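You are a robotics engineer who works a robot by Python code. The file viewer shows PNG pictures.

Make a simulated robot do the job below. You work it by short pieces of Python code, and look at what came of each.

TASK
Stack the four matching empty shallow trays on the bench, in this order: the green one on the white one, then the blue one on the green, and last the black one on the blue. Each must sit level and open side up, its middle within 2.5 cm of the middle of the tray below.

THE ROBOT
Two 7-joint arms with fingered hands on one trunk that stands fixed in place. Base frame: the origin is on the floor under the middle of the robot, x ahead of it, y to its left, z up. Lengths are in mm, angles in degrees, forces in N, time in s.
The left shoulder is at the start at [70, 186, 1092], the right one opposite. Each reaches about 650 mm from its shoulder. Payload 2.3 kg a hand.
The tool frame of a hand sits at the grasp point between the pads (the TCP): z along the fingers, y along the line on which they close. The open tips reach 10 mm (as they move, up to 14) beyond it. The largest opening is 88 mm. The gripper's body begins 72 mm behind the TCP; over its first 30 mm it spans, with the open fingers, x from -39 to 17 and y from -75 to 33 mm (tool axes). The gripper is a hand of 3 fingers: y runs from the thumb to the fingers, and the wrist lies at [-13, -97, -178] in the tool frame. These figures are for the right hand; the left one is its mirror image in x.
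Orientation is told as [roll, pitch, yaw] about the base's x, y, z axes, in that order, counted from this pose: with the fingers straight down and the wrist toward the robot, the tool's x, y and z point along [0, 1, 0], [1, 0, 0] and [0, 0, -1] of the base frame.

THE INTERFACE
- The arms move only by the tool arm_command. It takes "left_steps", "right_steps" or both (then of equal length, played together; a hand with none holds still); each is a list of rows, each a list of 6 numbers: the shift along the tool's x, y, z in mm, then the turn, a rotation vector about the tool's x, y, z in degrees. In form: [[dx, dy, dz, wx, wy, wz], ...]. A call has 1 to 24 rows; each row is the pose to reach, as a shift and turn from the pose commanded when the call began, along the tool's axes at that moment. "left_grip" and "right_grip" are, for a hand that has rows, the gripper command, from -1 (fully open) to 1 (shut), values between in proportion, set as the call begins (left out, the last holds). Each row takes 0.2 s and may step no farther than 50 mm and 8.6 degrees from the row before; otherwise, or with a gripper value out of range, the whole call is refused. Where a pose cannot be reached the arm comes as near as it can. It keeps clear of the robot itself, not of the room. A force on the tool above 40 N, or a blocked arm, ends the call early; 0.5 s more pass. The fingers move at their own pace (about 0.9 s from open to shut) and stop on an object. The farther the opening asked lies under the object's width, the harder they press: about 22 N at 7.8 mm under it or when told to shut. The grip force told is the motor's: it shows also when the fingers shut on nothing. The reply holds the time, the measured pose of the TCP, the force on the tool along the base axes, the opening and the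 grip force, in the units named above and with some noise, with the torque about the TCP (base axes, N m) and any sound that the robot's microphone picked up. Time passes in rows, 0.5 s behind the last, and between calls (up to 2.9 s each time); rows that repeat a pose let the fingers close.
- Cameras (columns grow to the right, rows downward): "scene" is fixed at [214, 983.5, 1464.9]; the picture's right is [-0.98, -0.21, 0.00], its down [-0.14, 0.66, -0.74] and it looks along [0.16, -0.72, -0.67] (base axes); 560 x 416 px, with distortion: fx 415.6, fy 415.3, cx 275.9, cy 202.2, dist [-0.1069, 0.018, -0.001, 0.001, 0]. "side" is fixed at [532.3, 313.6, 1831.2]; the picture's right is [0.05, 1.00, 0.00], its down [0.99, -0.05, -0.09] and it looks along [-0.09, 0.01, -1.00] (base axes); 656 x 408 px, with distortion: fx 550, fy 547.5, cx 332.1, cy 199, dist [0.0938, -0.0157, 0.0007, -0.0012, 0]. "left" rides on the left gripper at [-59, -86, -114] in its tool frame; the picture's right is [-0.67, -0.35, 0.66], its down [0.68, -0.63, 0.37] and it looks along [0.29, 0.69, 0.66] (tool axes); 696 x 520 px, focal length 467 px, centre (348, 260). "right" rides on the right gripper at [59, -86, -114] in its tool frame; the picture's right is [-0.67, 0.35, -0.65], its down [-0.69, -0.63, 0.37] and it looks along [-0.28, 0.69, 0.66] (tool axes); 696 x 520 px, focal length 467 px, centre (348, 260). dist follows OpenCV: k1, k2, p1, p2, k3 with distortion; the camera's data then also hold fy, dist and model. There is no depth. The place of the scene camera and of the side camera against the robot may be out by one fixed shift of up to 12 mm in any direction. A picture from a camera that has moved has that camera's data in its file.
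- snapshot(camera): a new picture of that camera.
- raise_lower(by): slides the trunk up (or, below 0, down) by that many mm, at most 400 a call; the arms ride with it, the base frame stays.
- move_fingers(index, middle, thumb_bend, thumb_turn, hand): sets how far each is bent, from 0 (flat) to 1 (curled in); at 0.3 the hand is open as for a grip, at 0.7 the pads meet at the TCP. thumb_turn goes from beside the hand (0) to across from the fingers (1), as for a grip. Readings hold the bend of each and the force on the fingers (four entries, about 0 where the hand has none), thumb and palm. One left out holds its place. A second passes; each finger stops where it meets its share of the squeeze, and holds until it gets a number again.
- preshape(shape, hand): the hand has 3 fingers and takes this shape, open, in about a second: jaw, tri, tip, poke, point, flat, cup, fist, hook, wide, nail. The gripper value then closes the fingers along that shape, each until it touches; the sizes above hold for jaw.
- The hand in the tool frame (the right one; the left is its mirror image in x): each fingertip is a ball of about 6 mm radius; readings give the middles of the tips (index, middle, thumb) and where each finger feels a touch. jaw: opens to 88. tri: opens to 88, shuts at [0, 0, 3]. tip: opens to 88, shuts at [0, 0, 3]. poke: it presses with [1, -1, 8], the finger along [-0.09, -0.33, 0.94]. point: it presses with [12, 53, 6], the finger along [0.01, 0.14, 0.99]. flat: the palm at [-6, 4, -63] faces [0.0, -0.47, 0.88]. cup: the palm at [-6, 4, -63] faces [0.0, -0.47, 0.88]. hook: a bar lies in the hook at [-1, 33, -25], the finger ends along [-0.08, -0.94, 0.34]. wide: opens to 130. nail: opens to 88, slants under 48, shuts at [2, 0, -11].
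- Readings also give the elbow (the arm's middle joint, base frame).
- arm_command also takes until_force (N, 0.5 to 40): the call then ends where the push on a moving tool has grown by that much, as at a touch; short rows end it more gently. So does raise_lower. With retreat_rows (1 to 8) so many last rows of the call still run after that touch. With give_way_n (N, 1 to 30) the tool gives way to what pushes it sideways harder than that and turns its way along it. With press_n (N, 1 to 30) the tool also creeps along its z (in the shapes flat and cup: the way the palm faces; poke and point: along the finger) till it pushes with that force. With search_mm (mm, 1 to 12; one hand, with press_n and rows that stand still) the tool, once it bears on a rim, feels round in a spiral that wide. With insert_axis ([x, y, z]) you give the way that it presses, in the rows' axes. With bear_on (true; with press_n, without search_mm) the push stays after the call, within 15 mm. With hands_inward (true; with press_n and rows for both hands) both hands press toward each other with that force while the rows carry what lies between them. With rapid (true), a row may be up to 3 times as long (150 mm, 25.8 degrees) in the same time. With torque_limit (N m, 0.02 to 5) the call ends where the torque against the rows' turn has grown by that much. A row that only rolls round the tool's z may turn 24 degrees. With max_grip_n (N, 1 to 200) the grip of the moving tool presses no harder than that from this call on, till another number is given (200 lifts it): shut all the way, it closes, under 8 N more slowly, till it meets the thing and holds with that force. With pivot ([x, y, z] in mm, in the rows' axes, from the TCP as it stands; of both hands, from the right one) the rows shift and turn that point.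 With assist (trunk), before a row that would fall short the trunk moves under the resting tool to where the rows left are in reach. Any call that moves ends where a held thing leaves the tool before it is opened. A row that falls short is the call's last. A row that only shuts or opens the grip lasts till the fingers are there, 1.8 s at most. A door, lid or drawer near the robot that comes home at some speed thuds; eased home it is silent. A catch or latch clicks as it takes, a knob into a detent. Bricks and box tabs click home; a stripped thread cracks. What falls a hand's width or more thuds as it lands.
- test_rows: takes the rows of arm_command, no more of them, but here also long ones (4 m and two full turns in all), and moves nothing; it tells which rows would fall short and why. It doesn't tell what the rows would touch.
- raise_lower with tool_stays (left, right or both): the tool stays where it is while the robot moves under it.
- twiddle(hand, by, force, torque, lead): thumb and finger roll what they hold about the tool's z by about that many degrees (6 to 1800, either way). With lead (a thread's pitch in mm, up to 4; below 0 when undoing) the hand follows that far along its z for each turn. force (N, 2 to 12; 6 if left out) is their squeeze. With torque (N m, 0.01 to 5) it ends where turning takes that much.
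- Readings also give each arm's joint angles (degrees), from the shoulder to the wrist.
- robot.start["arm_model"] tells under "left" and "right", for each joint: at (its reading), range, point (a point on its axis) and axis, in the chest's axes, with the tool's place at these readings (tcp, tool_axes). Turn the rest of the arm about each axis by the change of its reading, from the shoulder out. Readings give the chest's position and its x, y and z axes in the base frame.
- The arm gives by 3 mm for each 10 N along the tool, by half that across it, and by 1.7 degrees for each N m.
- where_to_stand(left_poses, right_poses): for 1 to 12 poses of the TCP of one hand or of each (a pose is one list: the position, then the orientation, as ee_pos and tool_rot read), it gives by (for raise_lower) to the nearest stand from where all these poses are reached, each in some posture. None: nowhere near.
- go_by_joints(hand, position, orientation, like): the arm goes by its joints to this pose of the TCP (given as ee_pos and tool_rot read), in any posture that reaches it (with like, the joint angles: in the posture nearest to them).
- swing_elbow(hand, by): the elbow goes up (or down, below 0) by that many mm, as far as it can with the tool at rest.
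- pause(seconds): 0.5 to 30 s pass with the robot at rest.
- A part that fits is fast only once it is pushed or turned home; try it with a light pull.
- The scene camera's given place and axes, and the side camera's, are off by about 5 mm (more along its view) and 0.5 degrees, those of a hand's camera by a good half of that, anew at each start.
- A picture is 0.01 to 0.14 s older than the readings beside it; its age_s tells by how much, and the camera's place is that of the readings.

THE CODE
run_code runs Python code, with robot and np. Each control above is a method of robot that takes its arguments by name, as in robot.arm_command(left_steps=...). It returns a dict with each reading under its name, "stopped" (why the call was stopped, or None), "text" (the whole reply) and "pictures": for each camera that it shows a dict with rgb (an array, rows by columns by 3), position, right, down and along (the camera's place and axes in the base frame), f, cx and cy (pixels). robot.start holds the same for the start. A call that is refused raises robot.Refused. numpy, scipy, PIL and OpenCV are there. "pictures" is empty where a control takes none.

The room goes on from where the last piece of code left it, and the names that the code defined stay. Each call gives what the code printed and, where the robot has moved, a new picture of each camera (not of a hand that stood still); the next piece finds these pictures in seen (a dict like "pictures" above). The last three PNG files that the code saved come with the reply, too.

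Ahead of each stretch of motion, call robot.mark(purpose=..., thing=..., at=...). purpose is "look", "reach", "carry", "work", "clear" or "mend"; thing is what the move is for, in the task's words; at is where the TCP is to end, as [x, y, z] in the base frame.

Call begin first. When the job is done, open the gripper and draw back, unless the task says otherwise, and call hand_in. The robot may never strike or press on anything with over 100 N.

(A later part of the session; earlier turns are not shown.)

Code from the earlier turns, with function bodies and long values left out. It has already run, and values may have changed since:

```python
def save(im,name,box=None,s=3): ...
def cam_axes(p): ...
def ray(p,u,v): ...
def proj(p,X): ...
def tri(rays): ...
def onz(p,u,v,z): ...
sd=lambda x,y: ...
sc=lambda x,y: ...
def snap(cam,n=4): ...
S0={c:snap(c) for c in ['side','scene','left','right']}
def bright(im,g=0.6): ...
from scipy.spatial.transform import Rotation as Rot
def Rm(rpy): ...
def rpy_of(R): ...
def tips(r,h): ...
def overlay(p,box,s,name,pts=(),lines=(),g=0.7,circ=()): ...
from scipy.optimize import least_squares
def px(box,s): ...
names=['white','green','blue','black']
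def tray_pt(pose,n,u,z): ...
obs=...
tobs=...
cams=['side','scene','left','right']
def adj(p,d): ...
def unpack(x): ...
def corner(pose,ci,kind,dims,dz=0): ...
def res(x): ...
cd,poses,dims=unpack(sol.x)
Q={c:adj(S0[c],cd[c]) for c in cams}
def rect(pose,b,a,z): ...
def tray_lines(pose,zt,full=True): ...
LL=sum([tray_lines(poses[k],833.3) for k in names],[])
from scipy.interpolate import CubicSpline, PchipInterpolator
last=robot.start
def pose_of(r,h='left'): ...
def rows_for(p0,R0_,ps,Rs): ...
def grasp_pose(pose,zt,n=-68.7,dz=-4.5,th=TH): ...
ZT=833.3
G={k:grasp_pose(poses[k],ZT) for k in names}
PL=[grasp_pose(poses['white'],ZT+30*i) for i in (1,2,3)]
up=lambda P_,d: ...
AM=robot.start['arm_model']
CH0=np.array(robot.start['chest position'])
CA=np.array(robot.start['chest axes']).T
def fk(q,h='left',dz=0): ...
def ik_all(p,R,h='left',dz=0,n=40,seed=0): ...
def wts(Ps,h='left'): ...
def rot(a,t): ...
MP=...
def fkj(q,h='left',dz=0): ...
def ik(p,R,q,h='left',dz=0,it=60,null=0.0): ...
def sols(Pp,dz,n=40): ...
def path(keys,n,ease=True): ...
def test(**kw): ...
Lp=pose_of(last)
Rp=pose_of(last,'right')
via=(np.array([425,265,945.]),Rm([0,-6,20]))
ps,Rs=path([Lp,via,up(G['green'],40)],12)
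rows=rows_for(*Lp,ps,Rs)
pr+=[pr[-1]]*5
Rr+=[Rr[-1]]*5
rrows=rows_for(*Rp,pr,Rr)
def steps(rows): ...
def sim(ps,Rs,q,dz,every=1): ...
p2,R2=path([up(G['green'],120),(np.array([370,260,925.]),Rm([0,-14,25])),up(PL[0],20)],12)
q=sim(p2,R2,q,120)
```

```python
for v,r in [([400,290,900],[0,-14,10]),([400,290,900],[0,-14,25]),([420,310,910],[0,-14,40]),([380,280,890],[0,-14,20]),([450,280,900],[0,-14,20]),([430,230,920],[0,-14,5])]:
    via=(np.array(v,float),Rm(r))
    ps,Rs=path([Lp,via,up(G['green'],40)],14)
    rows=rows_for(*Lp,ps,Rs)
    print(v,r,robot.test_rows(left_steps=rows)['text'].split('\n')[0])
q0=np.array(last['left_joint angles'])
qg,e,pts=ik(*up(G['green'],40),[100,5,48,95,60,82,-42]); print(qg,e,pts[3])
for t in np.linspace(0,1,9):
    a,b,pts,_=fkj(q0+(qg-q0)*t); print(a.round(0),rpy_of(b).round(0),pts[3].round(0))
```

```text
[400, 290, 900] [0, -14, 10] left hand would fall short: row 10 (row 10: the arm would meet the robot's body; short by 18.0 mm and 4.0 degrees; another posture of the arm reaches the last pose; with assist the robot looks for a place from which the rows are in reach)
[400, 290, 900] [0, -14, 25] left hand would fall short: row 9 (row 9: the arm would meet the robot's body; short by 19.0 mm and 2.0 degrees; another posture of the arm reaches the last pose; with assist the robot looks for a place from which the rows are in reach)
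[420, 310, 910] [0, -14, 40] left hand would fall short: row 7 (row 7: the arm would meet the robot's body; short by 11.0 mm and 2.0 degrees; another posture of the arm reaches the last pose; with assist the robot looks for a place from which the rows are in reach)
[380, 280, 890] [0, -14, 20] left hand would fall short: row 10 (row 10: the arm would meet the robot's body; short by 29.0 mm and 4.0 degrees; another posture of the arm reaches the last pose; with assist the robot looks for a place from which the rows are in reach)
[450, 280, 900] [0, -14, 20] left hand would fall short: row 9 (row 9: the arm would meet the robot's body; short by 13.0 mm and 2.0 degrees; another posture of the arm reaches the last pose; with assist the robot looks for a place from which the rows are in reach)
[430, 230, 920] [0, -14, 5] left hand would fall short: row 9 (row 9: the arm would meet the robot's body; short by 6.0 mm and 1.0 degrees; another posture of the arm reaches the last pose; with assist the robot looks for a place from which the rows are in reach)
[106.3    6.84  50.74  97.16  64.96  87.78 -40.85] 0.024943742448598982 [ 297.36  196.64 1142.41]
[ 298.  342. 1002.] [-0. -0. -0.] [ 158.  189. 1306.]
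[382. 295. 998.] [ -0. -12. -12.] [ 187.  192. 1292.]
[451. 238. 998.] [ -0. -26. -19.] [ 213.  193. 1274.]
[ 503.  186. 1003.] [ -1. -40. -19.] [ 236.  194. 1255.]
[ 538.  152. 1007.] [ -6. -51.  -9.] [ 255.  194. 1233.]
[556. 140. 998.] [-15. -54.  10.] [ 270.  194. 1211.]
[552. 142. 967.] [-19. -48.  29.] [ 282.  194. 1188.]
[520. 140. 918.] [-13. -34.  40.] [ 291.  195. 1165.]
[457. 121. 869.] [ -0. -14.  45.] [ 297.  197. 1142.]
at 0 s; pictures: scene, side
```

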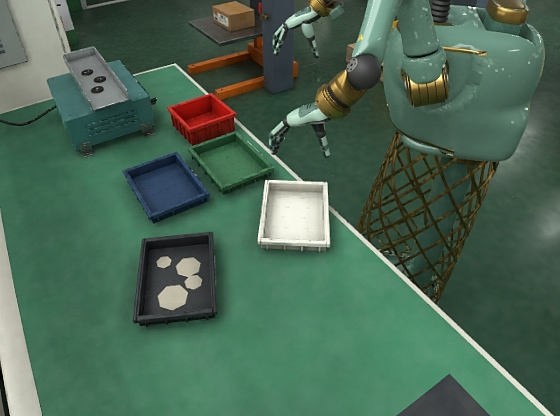

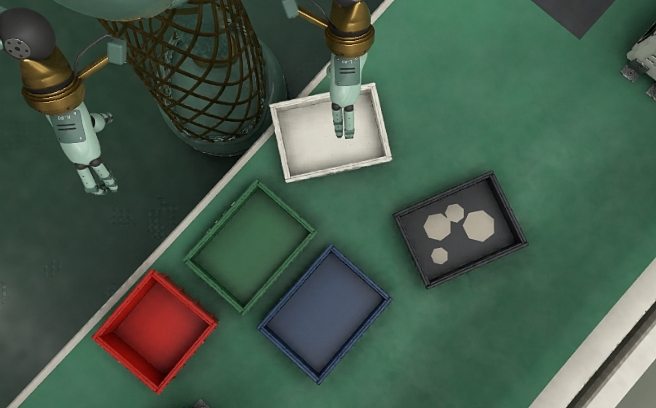

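```python
for dz in (120,150):
    q=q0.copy()
    for d in np.linspace(0,dz,8): q,e,pts=ik(*Lp,q,dz=d,null=3)
    print(dz,q.round(0),pts[3])
    ps,Rs=path([Lp,(np.array([400,260,920.]),Rm([0,-10,20])),up(G['green'],40)],10)
    q=sim(ps+[G['green'][0]],Rs+[G['green'][1]],q,dz)
    p2,R2=path([up(G['green'],50),(np.array([370,260,885.]),Rm([0,-14,25])),up(PL[0],20)],8)
    q=sim(p2,R2,q,dz)
# where does the test begin to fail at the present height?
for roll in (0,15):
  for r in ([0,-14,45],[0,-25,45]):
    via=(np.array([450,250,900.]),Rm(r)@Rot.from_euler('y',-roll,degrees=True).as_matrix())
    ps,Rs=path([Lp,via,up(G['green'],40)],14)
    print(roll,r,robot.test_rows(left_steps=rows_for(*Lp,ps,Rs))['text'].split('\n')[0])
```

```text
120 [138.  13. -52. 134. -68.  55.  30.] [ 231.03  255.28 1364.6 ]
[312. 336. 992.] [135.  12. -48. 134. -60.  55.  28.] 0.0 [ 240.  253. 1356.] [ 210.  346. 1167.]
[331. 325. 976.] [130.  11. -40. 134. -47.  55.  25.] 0.0 [ 253.  246. 1342.] [ 223.  328. 1148.]
[355. 308. 957.] [124.   8. -31. 132. -31.  57.  22.] 0.0 [ 270.  231. 1322.] [ 240.  301. 1124.]
[380. 285. 937.] [118.   2. -22. 129. -14.  57.  22.] 0.0 [ 285.  205. 1301.] [ 259.  266. 1099.]
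[402. 258. 919.] [113.  -5. -14. 124.   5.  53.  21.] 0.0 [ 292.  172. 1282.] [ 279.  225. 1077.]
[420. 226. 902.] [110. -13.  -8. 116.  24.  48.  18.] 0.0 [ 291.  137. 1265.] [ 298.  179. 1057.]
[436. 193. 889.] [106. -21.  -4. 106.  45.  43.   9.] 0.0 [ 285.  106. 1250.] [ 316.  132. 1041.]
[447. 162. 879.] [103. -21.   3.  95.  64.  46.  -7.] 0.0 [ 286.  102. 1236.] [ 332.   89. 1029.]
[453. 137. 872.] [ 99. -22.   9.  85.  76.  51. -18.] 0.0 [ 286.   99. 1221.] [ 344.   55. 1022.]
[457. 121. 869.] [ 95. -21.  13.  78.  80.  57. -25.] 0.0 [ 286.  100. 1209.] [ 351.   33. 1018.]
[457. 121. 829.] [ 84. -20.  12.  66.  76.  58. -26.] 0.0 [ 283.  105. 1166.] [351.  33. 978.]
[449. 143. 880.] [100. -16.  15.  89.  70.  57. -18.] 0.0 [ 292.  119. 1228.] [ 340.   60. 1029.]
[434. 178. 882.] [103. -11.  11. 101.  56.  56.  -8.] 0.0 [ 296.  138. 1240.] [ 319.  104. 1032.]
[410. 218. 884.] [104.  -5.   5. 113.  36.  60.   4.] 0.0 [ 300.  166. 1245.] [ 288.  155. 1033.]
[378. 254. 885.] [103.   2.  -3. 123.  17.  69.  11.] 0.0 [ 301.  196. 1240.] [ 249.  204. 1034.]
[340. 280. 884.] [ 98.   8. -12. 129.   1.  81.  15.] 0.0 [ 300.  222. 1223.] [ 207.  244. 1034.]
[298. 299. 883.] [ 91.  13. -20. 133. -11.  94.  16.] 0.0 [ 295.  245. 1195.] [ 162.  276. 1032.]
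[261. 310. 880.] [ 83.  17. -25. 133. -19. 104.  15.] 0.0 [ 285.  264. 1166.] [ 125.  296. 1029.]
[239. 315. 879.] [ 78.  21. -27. 132. -24. 110.  13.] 0.0 [ 275.  278. 1148.] [ 101.  306. 1028.]
150 [132.  18. -47. 132. -61.  55.  22.] [ 241.64  274.28 1371.88]
[312. 336. 992.] [129.  18. -43. 132. -53.  56.  20.] 0.0 [ 249.  272. 1363.] [ 210.  346. 1167.]
[331. 325. 976.] [124.  17. -35. 131. -42.  57.  18.] 0.0 [ 262.  266. 1348.] [ 223.  328. 1148.]
[355. 308. 957.] [118.  14. -26. 128. -27.  58.  16.] 0.0 [ 277.  251. 1327.] [ 240.  301. 1124.]
[380. 285. 937.] [112.   8. -17. 124. -10.  58.  15.] 0.0 [ 291.  227. 1305.] [ 259.  266. 1099.]
[402. 258. 919.] [107.   1.  -9. 118.   7.  56.  13.] 0.0 [ 299.  196. 1286.] [ 279.  225. 1077.]
[420. 226. 902.] [103.  -6.  -3. 110.  26.  53.  10.] 0.0 [ 300.  163. 1269.] [ 298.  179. 1057.]
[436. 193. 889.] [ 99. -13.   1.  99.  45.  50.   2.] 0.0 [ 297.  134. 1253.] [ 316.  132. 1041.]
[447. 162. 879.] [ 94. -17.   5.  88.  62.  50. -10.] 0.0 [ 292.  116. 1236.] [ 332.   89. 1029.]
[453. 137. 872.] [ 90. -19.  10.  77.  72.  55. -20.] 0.0 [ 288.  109. 1220.] [ 344.   55. 1022.]
[457. 121. 869.] [ 86. -19.  14.  69.  76.  59. -26.] 0.0 [ 286.  106. 1206.] [ 351.   33. 1018.]
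[457. 121. 829.] [ 74. -18.  13.  54.  74.  59. -30.] 0.0 [ 274.  110. 1160.] [351.  33. 978.]
[449. 143. 880.] [ 92. -15.  14.  82.  68.  58. -19.] 0.0 [ 294.  123. 1227.] [ 340.   60. 1029.]
[434. 178. 882.] [ 95. -10.  10.  94.  54.  57.  -8.] 0.0 [ 299.  141. 1240.] [ 319.  104. 1032.]
[410. 218. 884.] [ 96.  -5.   4. 106.  36.  61.   4.] 0.0 [ 302.  167. 1245.] [ 288.  155. 1033.]
[378. 254. 885.] [ 95.   2.  -3. 116.  18.  69.  12.] 0.0 [ 303.  195. 1239.] [ 249.  204. 1034.]
[340. 280. 884.] [ 91.   7. -11. 122.   3.  80.  16.] 0.0 [ 300.  218. 1223.] [ 207.  244. 1034.]
[298. 299. 883.] [ 84.  11. -18. 125.  -7.  93.  18.] 0.0 [ 292.  239. 1195.] [ 162.  276. 1032.]
[261. 310. 880.] [ 76.  15. -22. 125. -14. 103.  18.] 0.0 [ 280.  255. 1168.] [ 125.  296. 1029.]
[239. 315. 879.] [ 71.  18. -23. 124. -18. 109.  17.] 0.0 [ 269.  265. 1151.] [ 101.  306. 1028.]
0 [0, -14, 45] left hand would fall short: row 6 (row 6: the arm would meet the robot's body; short by 20.0 mm and 5.0 degrees; another posture of the arm reaches the last pose; with assist the robot looks for a place from which the rows are in reach)
0 [0, -25, 45] left hand would fall short: row 6 (row 6: the arm would meet the robot's body; short by 30.0 mm and 7.0 degrees; another posture of the arm reaches the last pose; with assist the robot looks for a place from which the rows are in reach)
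15 [0, -14, 45] left hand would fall short: row 9 (row 9: the arm would meet the robot's body; short by 23.0 mm and 1.0 degrees; another posture of the arm reaches the last pose; with assist the robot looks for a place from which the rows are in reach)
15 [0, -25, 45] left hand would fall short: row 11 (row 11: the arm would meet the other arm; short by 19.0 mm and 3.0 degrees; another posture of the arm reaches the last pose; with assist the robot looks for a place from which the rows are in reach)
at 0 s; pictures: scene, side
```

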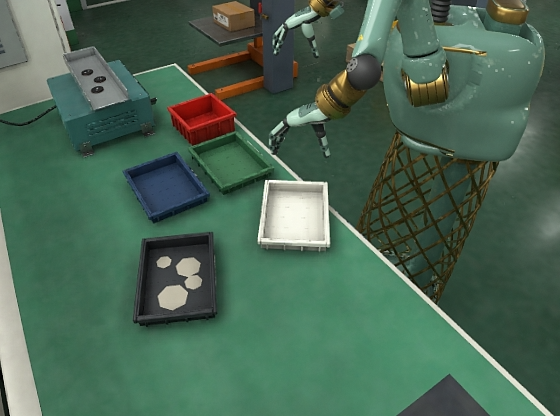

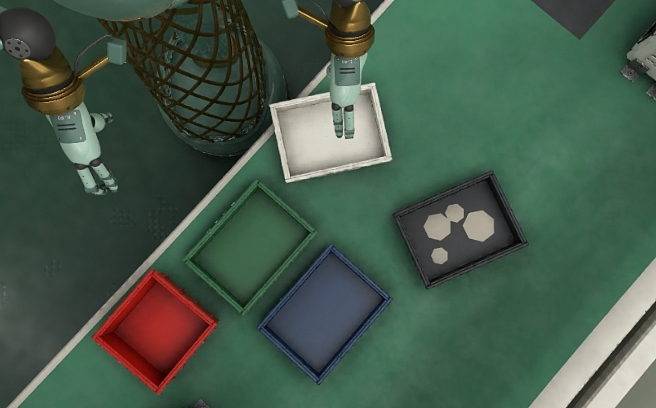

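```python
def show(r,h='left'):
    print('t',r['time'],'stopped',r['stopped'],'pos',r[h+'_ee_pos'],'rot',r[h+'_tool_rot'],'F',r[h+'_wrist_force'],'T',r[h+'_torque'],'gap',r[h+'_finger_gap'],'gf',r[h+'_gripper_force'])
    print('  q',r[h+'_joint angles'],'elb',r[h+'_elbow'],'chest',r['chest position'],'tips',r[h+'_fingertips'],'ff',r[h+'_finger forces'])
robot.mark(purpose='reach',thing='green tray',at=[float(v) for v in G['green'][0].round(0)])
last=robot.raise_lower(by=130,tool_stays='left'); print(last['text'])
Lp=pose_of(last); Rp=pose_of(last,'right')
ps,Rs=path([Lp,(np.array([400,260,920.]),Rm([0,-10,20])),up(G['green'],35)],13)
rows=rows_for(*Lp,ps,Rs)
pr,Rr=path([Rp,(np.array([345,-170,1150.]),Rp[1])],7); pr+=[pr[-1]]*6; Rr+=[Rr[-1]]*6
rrows=rows_for(*Rp,pr,Rr)
test(left_steps=rows,right_steps=rrows); print(steps(rows),steps(rrows))
```

```text
time: 2.7
left_ee_pos: [298.9, 343.0, 1001.7]
left_tool_rot: [-0.3, 0.0, -0.1]
left_wrist_force: [-0.2, -0.2, 0.0]
left_torque: [-0.01, -0.04, 0.03]
left_finger_gap: 87.6
left_gripper_force: 0.0
left_shape: jaw
left_bend: [0.3, 0.3, 0.3, 0.97]
left_finger forces: [0.1, 0.0, 0.1, 0.1, 0.0, 0.1]
left_fingertips: [[-4.8, 49.2, 1.6], [8.5, 49.8, 2.6], [-0.9, -50.7, 1.0]]
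left_joint angles: [141.5, 19.1, -48.8, 133.8, -65.1, 48.2, 22.7]
left_elbow: [213.5, 274.6, 1377.1]
right_ee_pos: [370.5, 14.1, 1185.1]
right_tool_rot: [-0.1, 0.1, 0.1]
right_wrist_force: [0.5, 0.1, -0.1]
right_torque: [0.0, -0.04, 0.0]
right_finger_gap: 87.4
right_gripper_force: 0.0
right_shape: jaw
right_bend: [0.3, 0.3, 0.3, 0.97]
right_finger forces: [0.0, 0.0, 0.0, 0.1, 0.1, 0.0]
right_fingertips: [[4.7, 49.2, 1.7], [-9.1, 49.4, 2.8], [0.7, -50.1, 1.4]]
right_joint angles: [145.9, 8.9, 68.8, 105.0, 104.3, 68.4, -90.2]
right_elbow: [205.3, -197.7, 1406.5]
trunk travel left (down, up): [-780.0, 60.0]
chest position: [5.6, 1.7, 1222.4]
chest axes: [[1.0, 0.0, -0.0039], [0.0, 1.0, -0.002], [0.0039, 0.002, 1.0]]
every row is in reach
left fingertips at the last pose, as now bent (base frame): [[493.0, 151.0, 873.0], [484.0, 161.0, 872.0], [421.0, 86.0, 849.0]]
right fingertips at the last pose, as now bent (base frame): [[391.0, -167.0, 1147.0], [392.0, -181.0, 1146.0], [292.0, -172.0, 1148.0]]
(np.float64(31.1), np.float64(4.9)) (np.float64(36.8), np.float64(0.0))
at 3 s; pictures: scene, right, side
```

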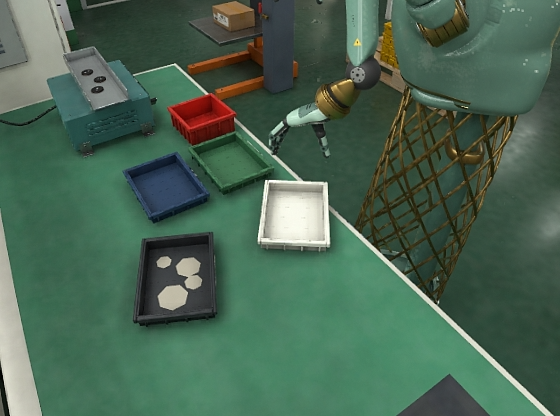

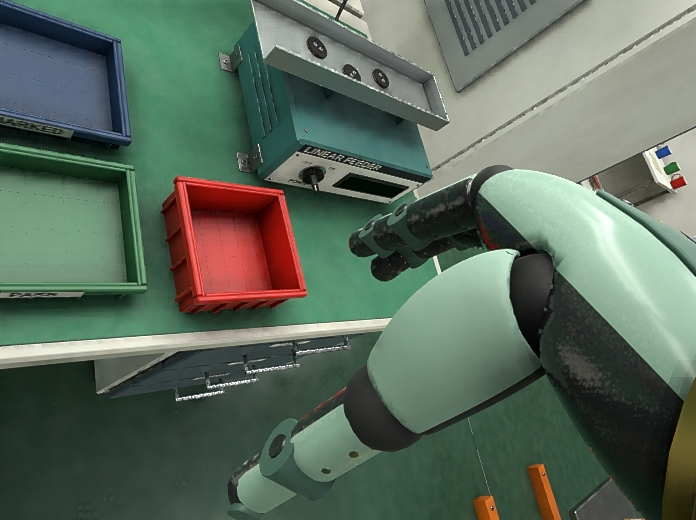

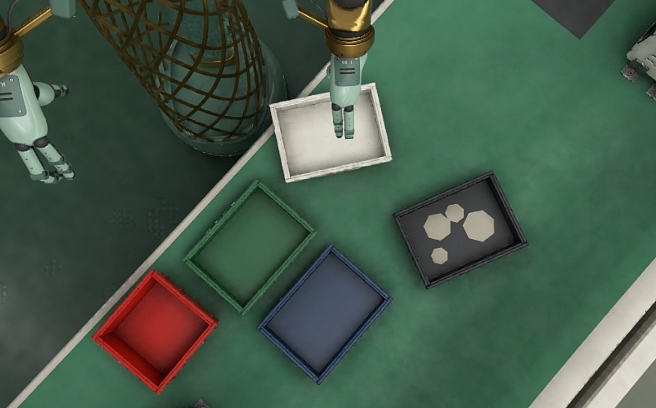

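```python
robot.mark(purpose='reach',thing='green tray',at=[float(v) for v in G['green'][0].round(0)])
last=robot.arm_command(left_steps=rows,right_steps=rrows,left_grip=0.3); show(last)
print(up(G['green'],35)[0],tips(last,'left'))
S1={c:snap(c) for c in ['side','scene','left']}; r1=last
overlay(adj(S1['left'],cd['left']),(0,0,696,520),2,'a.png',lines=LL,circ=[tips(last,'left')])
```

```text
t 6.5 stopped None pos [456.4, 120.6, 862.3] rot [0.1, -14.3, 45.0] F [-1.1, -0.2, -1.0] T [0.0, 0.0, -0.05] gap 27.9 gf 0.0
  q [90.1, -14.3, 20.9, 75.2, 70.6, 64.2, -25.9] elb [290.4, 117.3, 1195.2] chest [5.4, -2.0, 1218.6] tips [[-4.1, 21.0, 3.9], [9.1, 21.9, 2.9], [0.1, -22.5, 2.7]] ff [0.0, 0.1, 0.0, 0.1, 0.1, 0.0]
[456.76 120.62 863.8 ] [[474.37 132.78 863.7 ]
 [465.47 142.55 864.91]
 [441.38 105.73 854.13]]
at 7 s; pictures: scene, right, left, side, a.png
```

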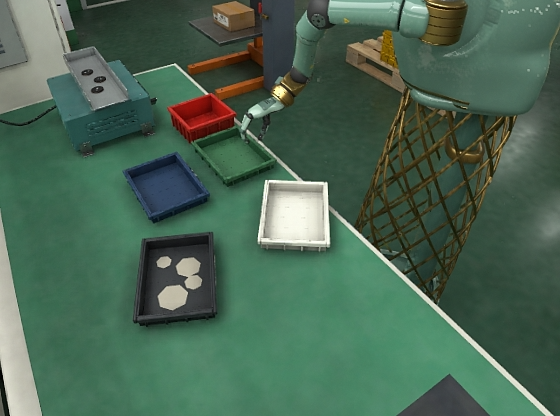

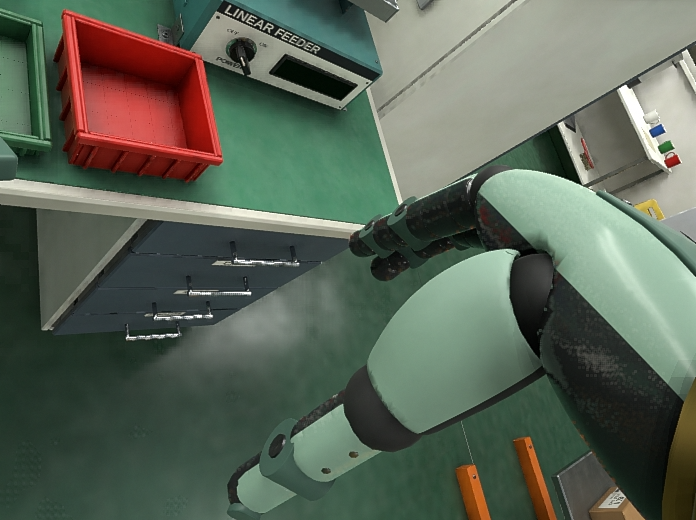

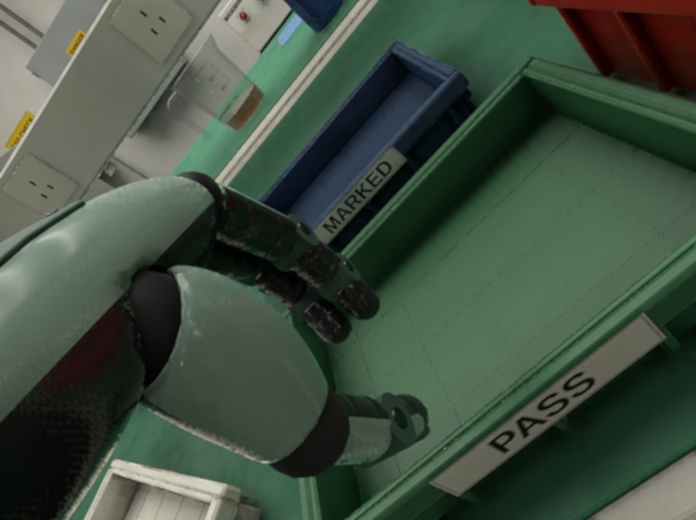

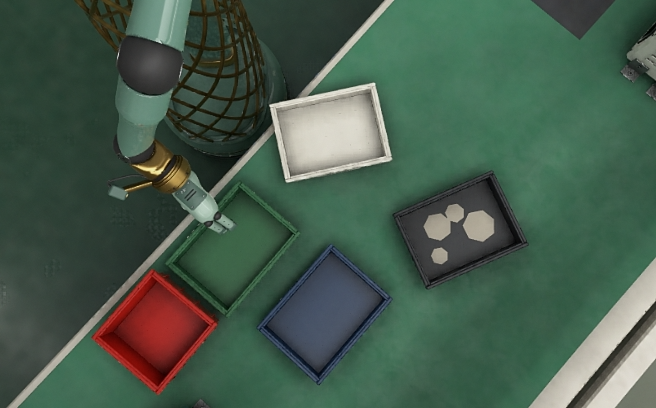

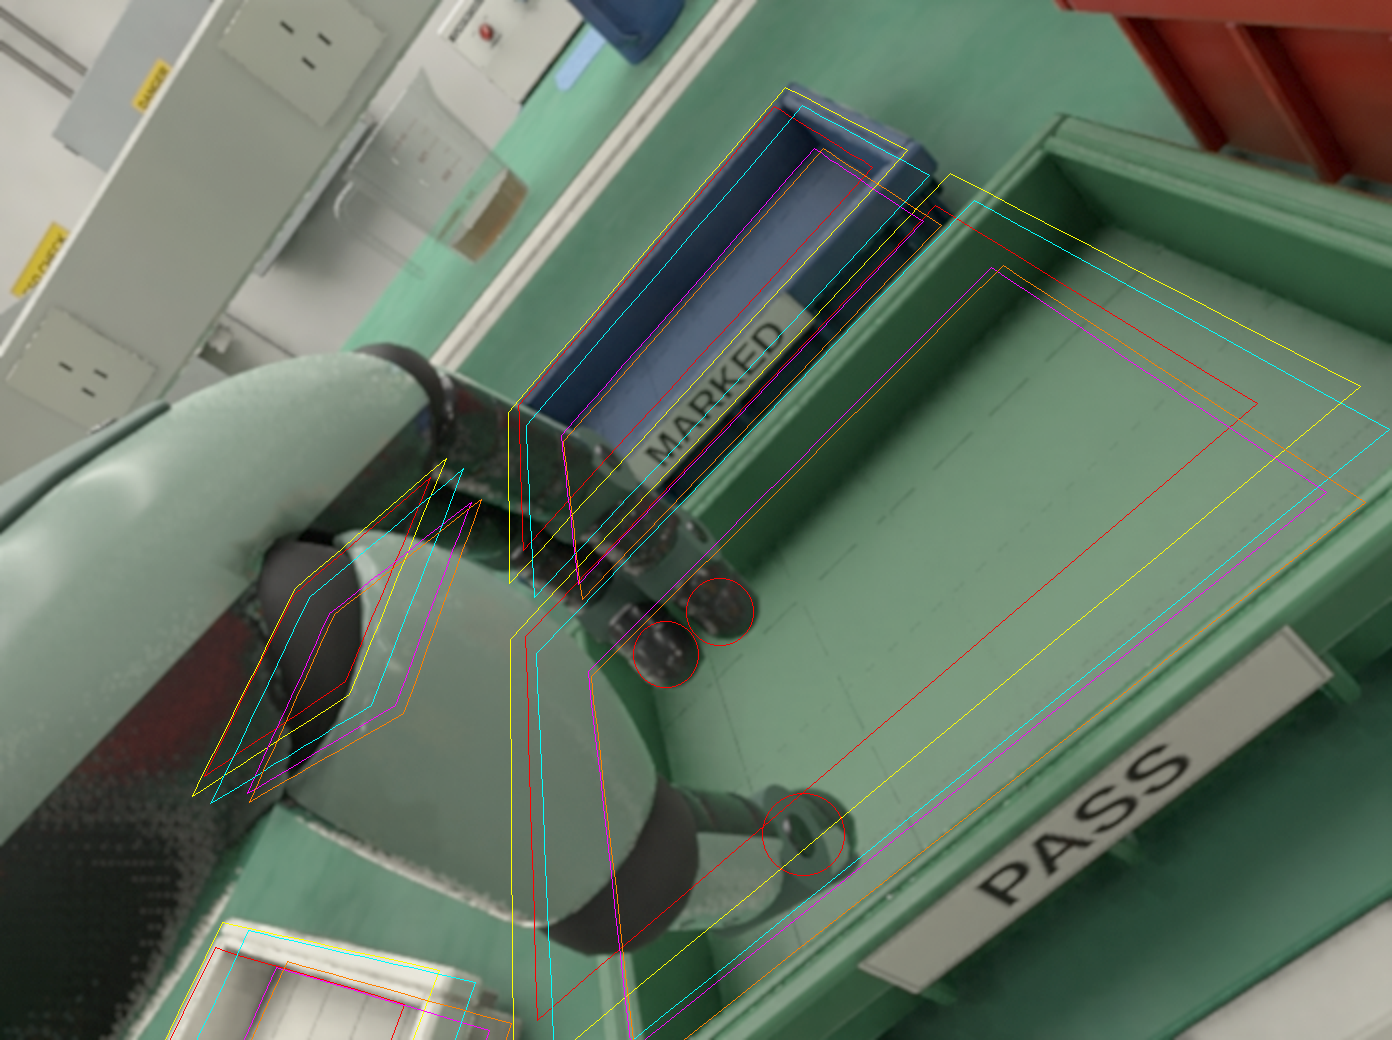

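```python
print(last['text'])
d=np.abs(S1['side']['rgb'].astype(float)-S0['side']['rgb']).max(2)
save(np.clip(d*4,0,255).astype(np.uint8),'a.png',None,2)
overlay(Q['side']|{'rgb':S1['side']['rgb']},(90,70,410,400),3.5,'b.png',lines=sum([tray_lines(poses[k],ZT,False) for k in names],[]))
overlay(Q['scene']|{'rgb':S1['scene']['rgb']},(150,80,310,210),7,'c.png',circ=[tips(last,'left')])
```

```text
time: 6.5
left_ee_pos: [456.4, 120.6, 862.3]
left_tool_rot: [0.1, -14.3, 45.0]
left_wrist_force: [-1.1, -0.2, -1.0]
left_torque: [0.0, 0.0, -0.05]
left_finger_gap: 27.9
left_gripper_force: 0.0
left_shape: jaw
left_bend: [0.56, 0.56, 0.57, 1.0]
left_finger forces: [0.0, 0.1, 0.0, 0.1, 0.1, 0.0]
left_fingertips: [[-4.1, 21.0, 3.9], [9.1, 21.9, 2.9], [0.1, -22.5, 2.7]]
left_joint angles: [90.1, -14.3, 20.9, 75.2, 70.6, 64.2, -25.9]
left_elbow: [290.4, 117.3, 1195.2]
right_ee_pos: [343.1, -174.4, 1149.5]
right_tool_rot: [0.0, 0.1, 0.1]
right_wrist_force: [-0.2, 0.2, -0.2]
right_torque: [-0.01, 0.03, -0.02]
right_finger_gap: 87.4
right_gripper_force: 0.0
right_shape: jaw
right_bend: [0.3, 0.3, 0.3, 0.97]
right_finger forces: [0.0, 0.0, 0.0, 0.0, 0.1, 0.1]
right_fingertips: [[4.7, 49.2, 1.7], [-9.1, 49.4, 2.8], [0.7, -50.1, 1.4]]
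right_joint angles: [153.4, 58.9, 55.8, 137.6, 90.8, 72.8, -105.5]
right_elbow: [142.1, -371.0, 1329.2]
left joints allow a turn about the tool's z of: [110.0, -40.0]
right joints allow a turn about the tool's z of: [300.0, -40.0]
trunk travel left (down, up): [-780.0, 60.0]
chest position: [5.4, -2.0, 1218.6]
chest axes: [[1.0, 0.0, -0.0044], [0.0, 1.0, 0.0018], [0.0044, -0.0018, 1.0]]
at 7 s; pictures: a.png, b.png, c.png
```

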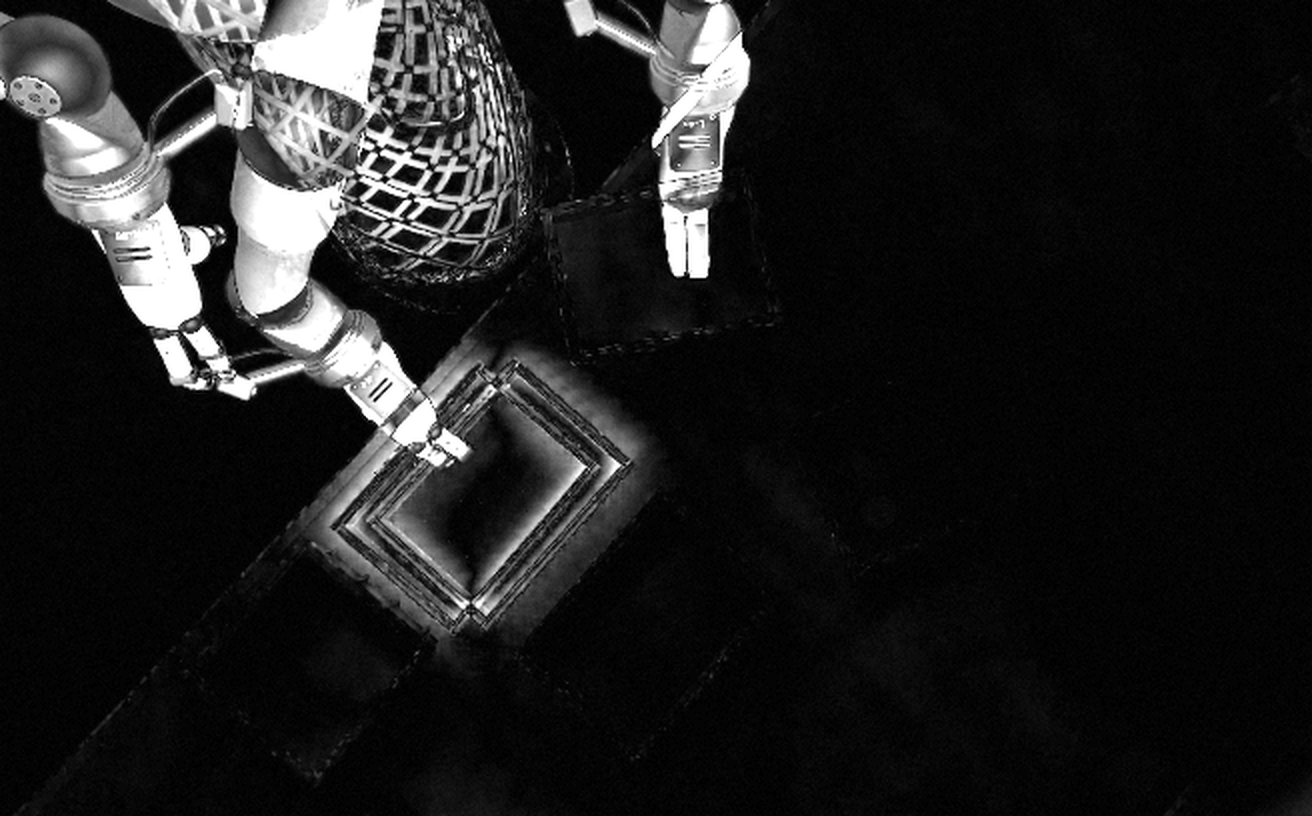

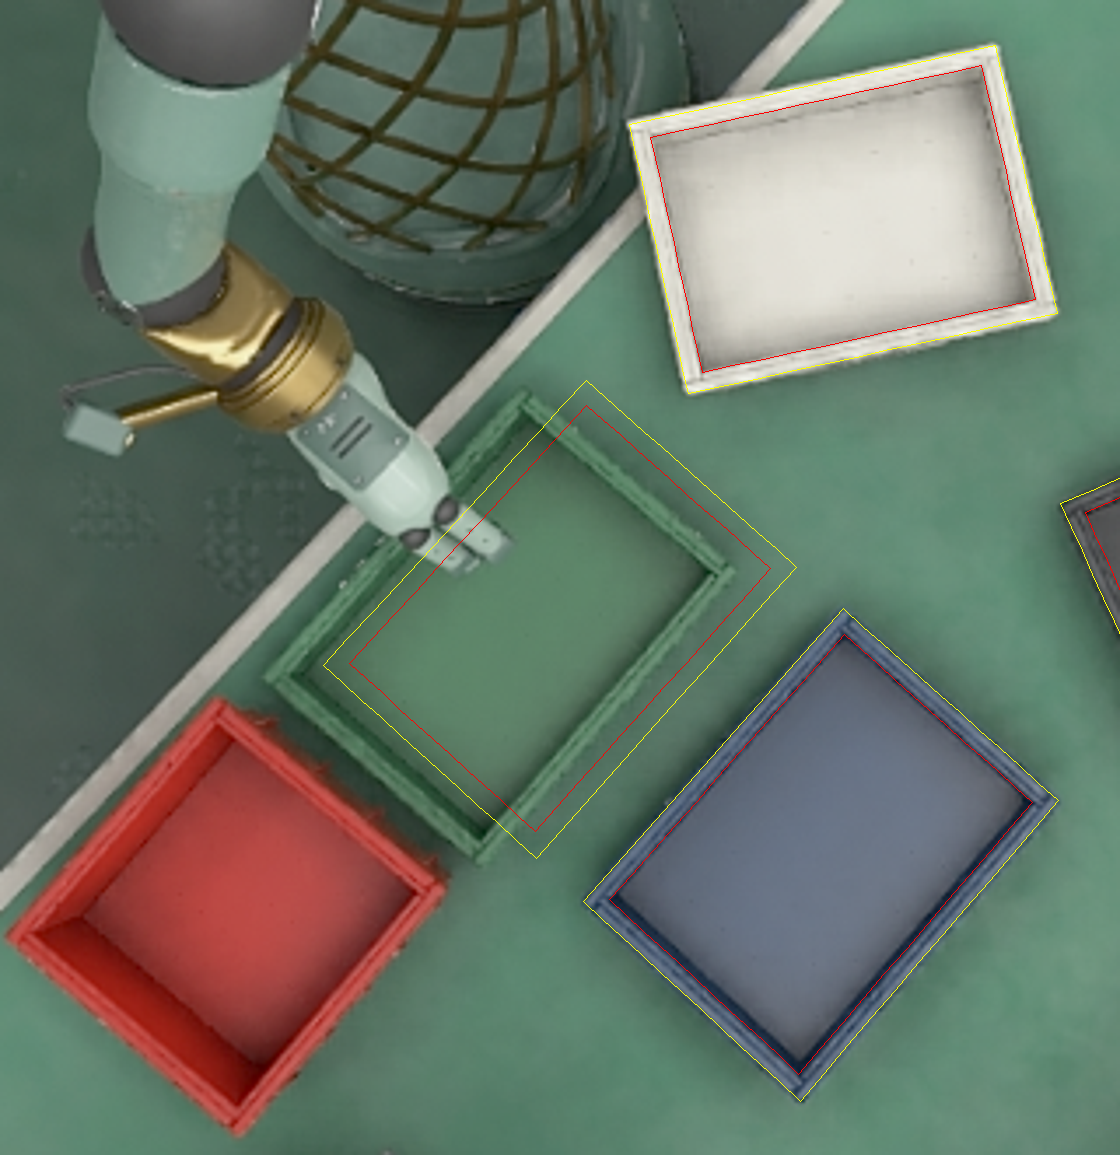

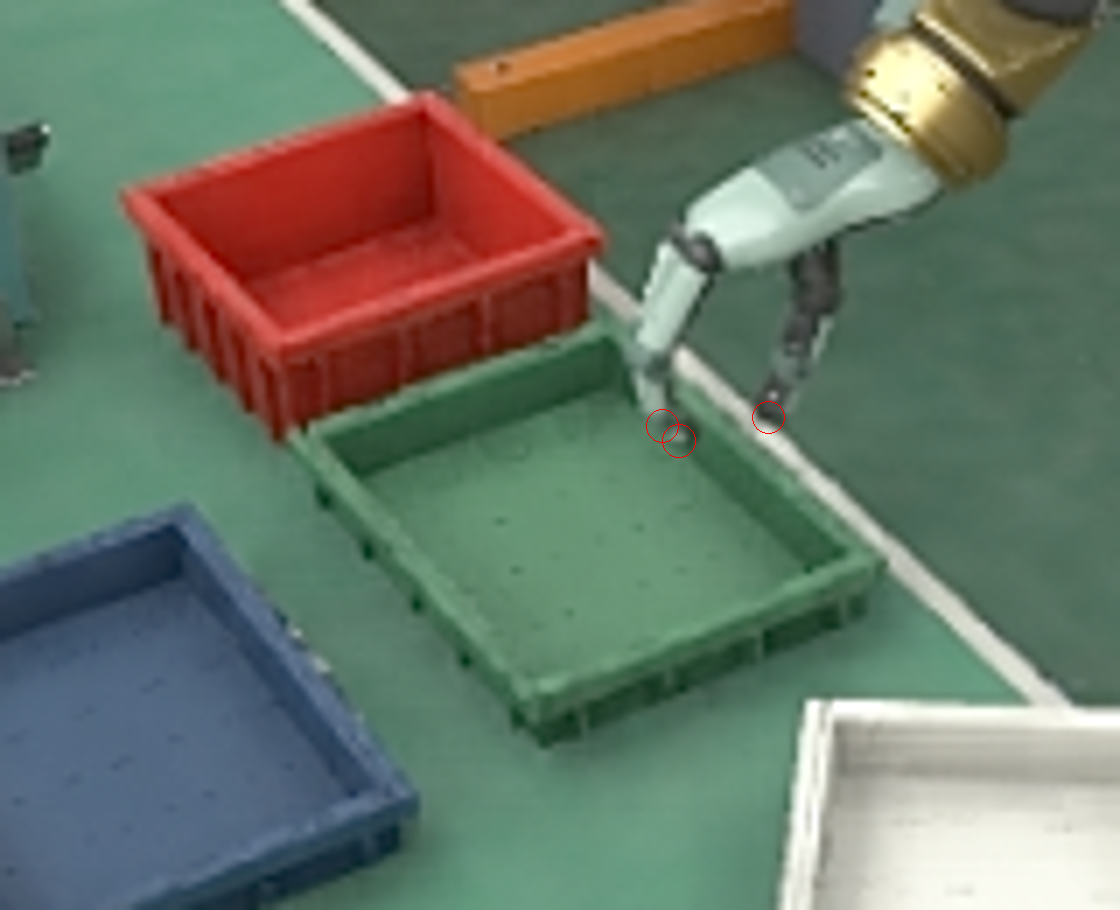

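```python
print(S1['left']['position'],last['pictures']['left']['position'],S1['left']['along'],last['pictures']['left']['along'])
overlay(S1['left'],(360,20,600,160),6,'a.png',g=.55)
overlay(S1['left'],(80,400,480,520),4,'b.png',g=.8)
overlay(S1['left'],(400,240,696,520),4,'c.png',g=.55)
```

```text
Traceback (most recent call last):
  File "code17", line 2, in <module>
    print(S1['left']['position'],last['pictures']['left']['position'],S1['left']['along'],last['pictures']['left']['along'])
                                 ~~~~~~~~~~~~~~~~^^^^^^^^
KeyError: 'left'
at 7 s; pictures: none, as the robot has not moved
```

```python
print(S1['left']['position'],S1['left']['along'],seen['left']['position'] if 'left' in seen else None)
overlay(S1['left'],(360,20,600,160),6,'a.png',g=.55)
overlay(S1['left'],(80,400,480,520),4,'b.png',g=.8)
overlay(S1['left'],(400,240,696,520),4,'c.png',g=.55)
```

```text
[420.5  -0.  952.1] [ 0.39  0.79 -0.47] [420.5  -0.  952.1]
at 7 s; pictures: a.png, b.png, c.png
```

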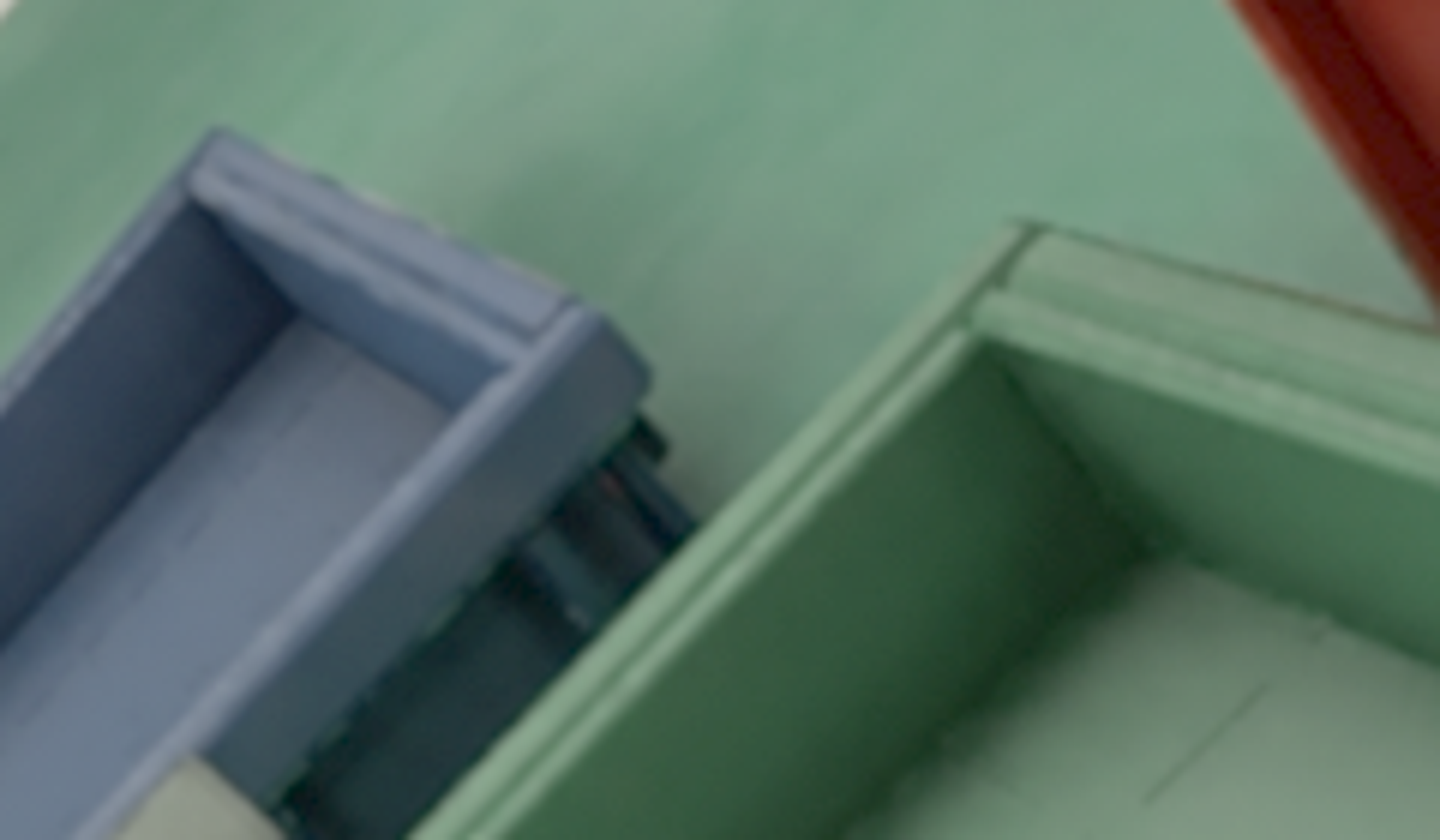

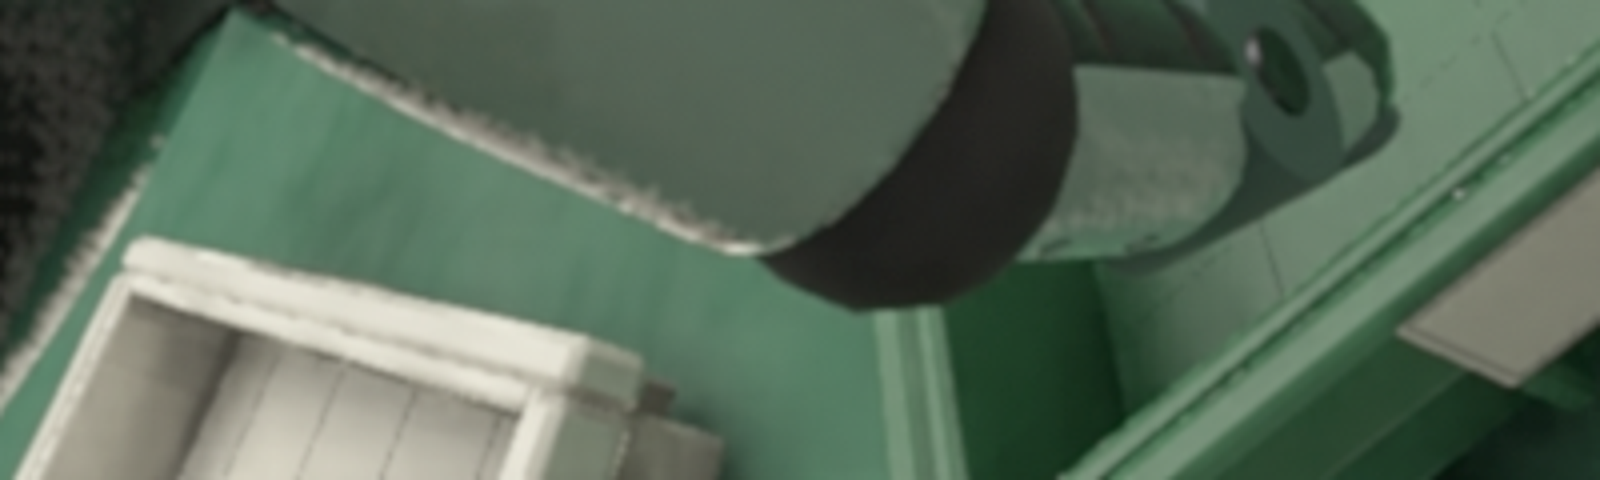

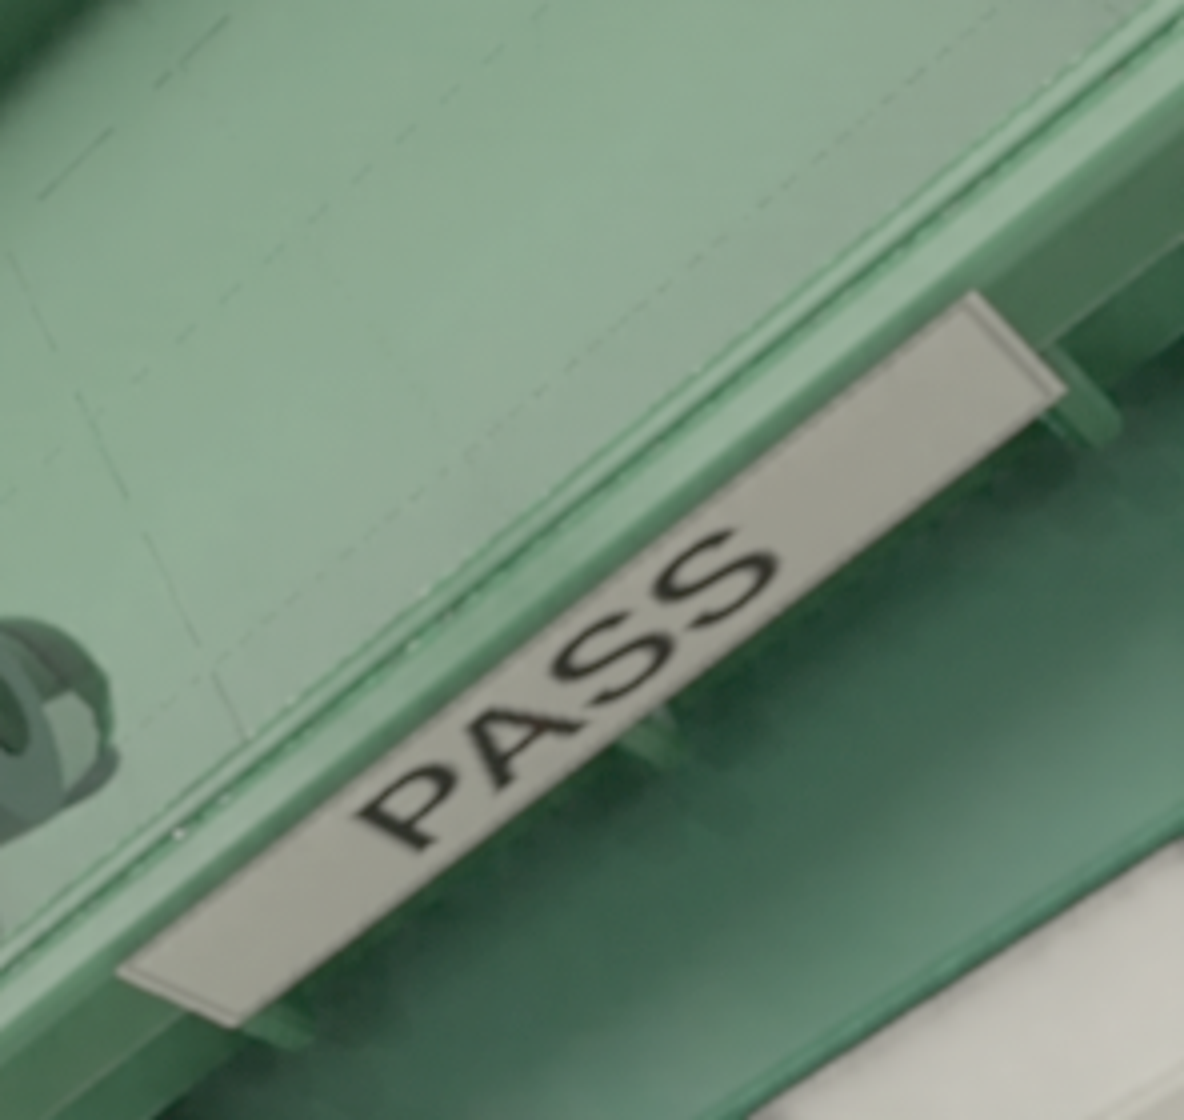

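```python
views={'side':('side',S0['side']),'scene':('scene',S0['scene']),'left':('left',S0['left']),'right':('right',S0['right']),'L1':('left',S1['left'])}
OB=list(obs); TB=list(tobs); LB=[]
A=px((360,20),6);B=px((80,400),4);Cc=px((400,240),4);E=px((90,70),3.5);F=px((150,80),7);H=px((0,0),2)
OB+=[('L1','blue',3,'inner',A(193,197),.8),('L1','blue',3,'floor',A(300,315),.8),('L1','blue',0,'inner',A(510,368),1.),('L1','blue',3,'outer',A(217,122),1.5),('L1','blue',0,'outer',A(600,310),1.5),
('L1','green2',3,'inner',A(975,335),1.),('L1','green2',3,'floor',A(1165,550),1.2),('L1','green2',3,'outer',A(1017,213),2),
('L1','white',2,'inner',B(130,293),1.),('L1','white',2,'floor',B(240,330),1.),('L1','white',3,'inner',B(525,410),1.),('L1','white',2,'outer',B(135,233),1.5),('L1','white',3,'outer',B(590,333),2)]
for ci,o,i_ in [(1,(524,391),(525,417)),(2,(737,572),(711,574)),(3,(480,865),(481,838)),(0,(263,678),(290,677))]:
    OB+=[('side','green2',ci,'outer',E(*o),.6),('side','green2',ci,'inner',E(*i_),.7)]
for ci,o in [(2,(535,700)),(1,(886,562)),(3,(287,436)),(0,(605,322))]: OB.append(('scene','green2',ci,'outer',F(*o),.9))
# edge e joins corner e and e+1
LB+=[('L1','green2',1,'inner',B(945,315),1),('L1','green2',1,'inner',B(968,470),1),('L1','green2',1,'floor',B(1098,270),1.2),('L1','green2',1,'floor',B(1125,410),1.2),
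('L1','green2',0,'inner',B(1062,472),1),('L1','green2',0,'inner',Cc(250,738),1),('L1','green2',0,'inner',Cc(700,370),1),('L1','green2',0,'inner',Cc(1130,15),1),
('L1','green2',3,'inner',A(1430,478),1.2),('L1','green2',3,'floor',A(1430,660),1.2),('L1','green2',2,'inner',A(500,835),1.2)]
T1=tips(r1,'left')
TB+=[('L1',T1[0],H(722,606),3),('L1',T1[1],H(668,653),3),('scene',T1[2],F(770,408),1),('scene',T1[1],F(680,433),1)]
TP={k:np.r_[poses[k],0] for k in names}; TP['green2']=np.array([508,137,44,0.])
def ba(vn=(1.,.2),verbose=True):
    global cd,TP,dims,VQ
    vk=[v for v in views if views[v][0] in('left','right')]; tk=list(TP)
    def un(x):
        c={c:x[6*i:6*i+6].copy() for i,c in enumerate(cams)}
        for k in ['side','scene']: c[k][:3]+=cam_axes(S0[k])@x[24:27]
        d=x[27:33]; o=33
        tp={k:np.r_[x[o+3*i:o+3*i+3],TP[k][3]] for i,k in enumerate(tk)}; o+=3*len(tk)
        vd={v:x[o+6*i:o+6*i+6] for i,v in enumerate(vk)}
        return c,d,tp,vd
    def res(x,lab=False):
        c,d,tp,vd=un(x); r=[]
        Qn={v:adj(p,c[cn]) for v,(cn,p) in views.items()}
        Qv={v:adj(p,c[cn]+vd.get(v,0)) for v,(cn,p) in views.items()}
        co=lambda k,ci,kind: corner(tp[k],ci%4,kind,d[:5],tp[k][3]*d[5])
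        for v,k,ci,kind,uv,s in OB: r+=list((proj(Qv[v],co(k,ci,kind))[0]-uv)/s)
        for v,k,ci,kind,uv,s in LB:
            o,dv=ray(Qv[v],*uv); n=np.cross(co(k,ci,kind)-o,co(k,ci+1,kind)-o); r.append(Qv[v]['f']*(n@dv)/np.linalg.norm(n)/s)
        for v,X,uv,s in TB: r+=list((proj(Qn[v],X)[0]-uv)/s)
        if lab: return Qv,np.array(r)
        for i in range(4): r+=list(x[6*i:6*i+6]/((1 if i<2 else .55)*np.array([3,3,5,.35,.35,.35])))
        r+=list(x[24:27]/6); r.append((d[5]-30)/1.)
        for v in vk: r+=list(vd[v]/np.repeat(vn,3))
        return np.array(r)
    x0=np.r_[np.zeros(27),89,64,9.4,833,807,30,np.concatenate([TP[k][:3] for k in tk]),np.zeros(6*len(vk))]
    s=least_squares(res,x0,loss='soft_l1',x_scale='jac'); cd,d,TP,vd=un(s.x); dims=d; VQ,r=res(s.x,True)
    if verbose:
        print('cost',s.cost,len(s.fun));print(cd);print(vd);print(TP);print(d); print('big',[(i,round(v,1)) for i,v in enumerate(r) if abs(v)>2.5])
ba(); ba((.3,.05))
```

```text
cost 81.06361263179697 251
{'side': array([ 5.41, -8.6 ,  1.91,  0.08,  0.17, -0.41]), 'scene': array([ 5.38,  3.53, -7.34,  0.36, -0.02, -0.01]), 'left': array([-1.25, -1.09,  1.88,  0.06, -0.12,  0.05]), 'right': array([ 0.99,  1.53,  0.24,  0.1 , -0.06,  0.02])}
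{'left': array([ 0.45,  0.15, -0.04, -0.  , -0.04,  0.04]), 'right': array([ 0.33,  0.45,  0.03,  0.11, -0.07,  0.02]), 'L1': array([-1.06, -0.34,  0.31,  0.11, -0.07,  0.02])}
{'white': array([307.09, 325.88,   8.97,   0.  ]), 'green': array([507.05, 168.21,  44.86,   0.  ]), 'blue': array([634.58, 295.36,  45.08,   0.  ]), 'black': array([499.51, 548.37,  20.36,   0.  ]), 'green2': array([508.83, 137.56,  45.95,   0.  ])}
[ 89.63  64.56   9.42 829.61 804.18  30.  ]
big [(78, np.float64(-4.2)), (108, np.float64(-3.3)), (110, np.float64(2.6)), (128, np.float64(3.1))]
cost 82.65378228159256 251
{'side': array([ 6.43, -8.34,  0.5 ,  0.1 ,  0.21, -0.48]), 'scene': array([ 4.63,  3.59, -9.31,  0.39, -0.04, -0.06]), 'left': array([-1.5 , -1.14,  2.13,  0.08, -0.21,  0.03]), 'right': array([ 1.56,  2.45,  0.75,  0.16, -0.12,  0.01])}
{'left': array([ 0.09,  0.03, -0.02, -0.  , -0.01,  0.  ]), 'right': array([ 0.04,  0.05,  0.01,  0.01, -0.01,  0.  ]), 'L1': array([-0.11, -0.06,  0.04,  0.01, -0.  ,  0.  ])}
{'white': array([307.49, 326.3 ,   8.9 ,   0.  ]), 'green': array([507.73, 168.04,  44.82,   0.  ]), 'blue': array([635.62, 295.34,  45.  ,   0.  ]), 'black': array([500.52, 548.99,  20.3 ,   0.  ]), 'green2': array([509.34, 137.29,  45.88,   0.  ])}
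[ 89.81  64.73   9.43 828.92 803.44  30.  ]
big [(77, np.float64(-2.6)), (78, np.float64(-4.3)), (108, np.float64(-3.2)), (110, np.float64(2.7)), (128, np.float64(3.0))]
at 7 s; pictures: none, as the robot has not moved
```

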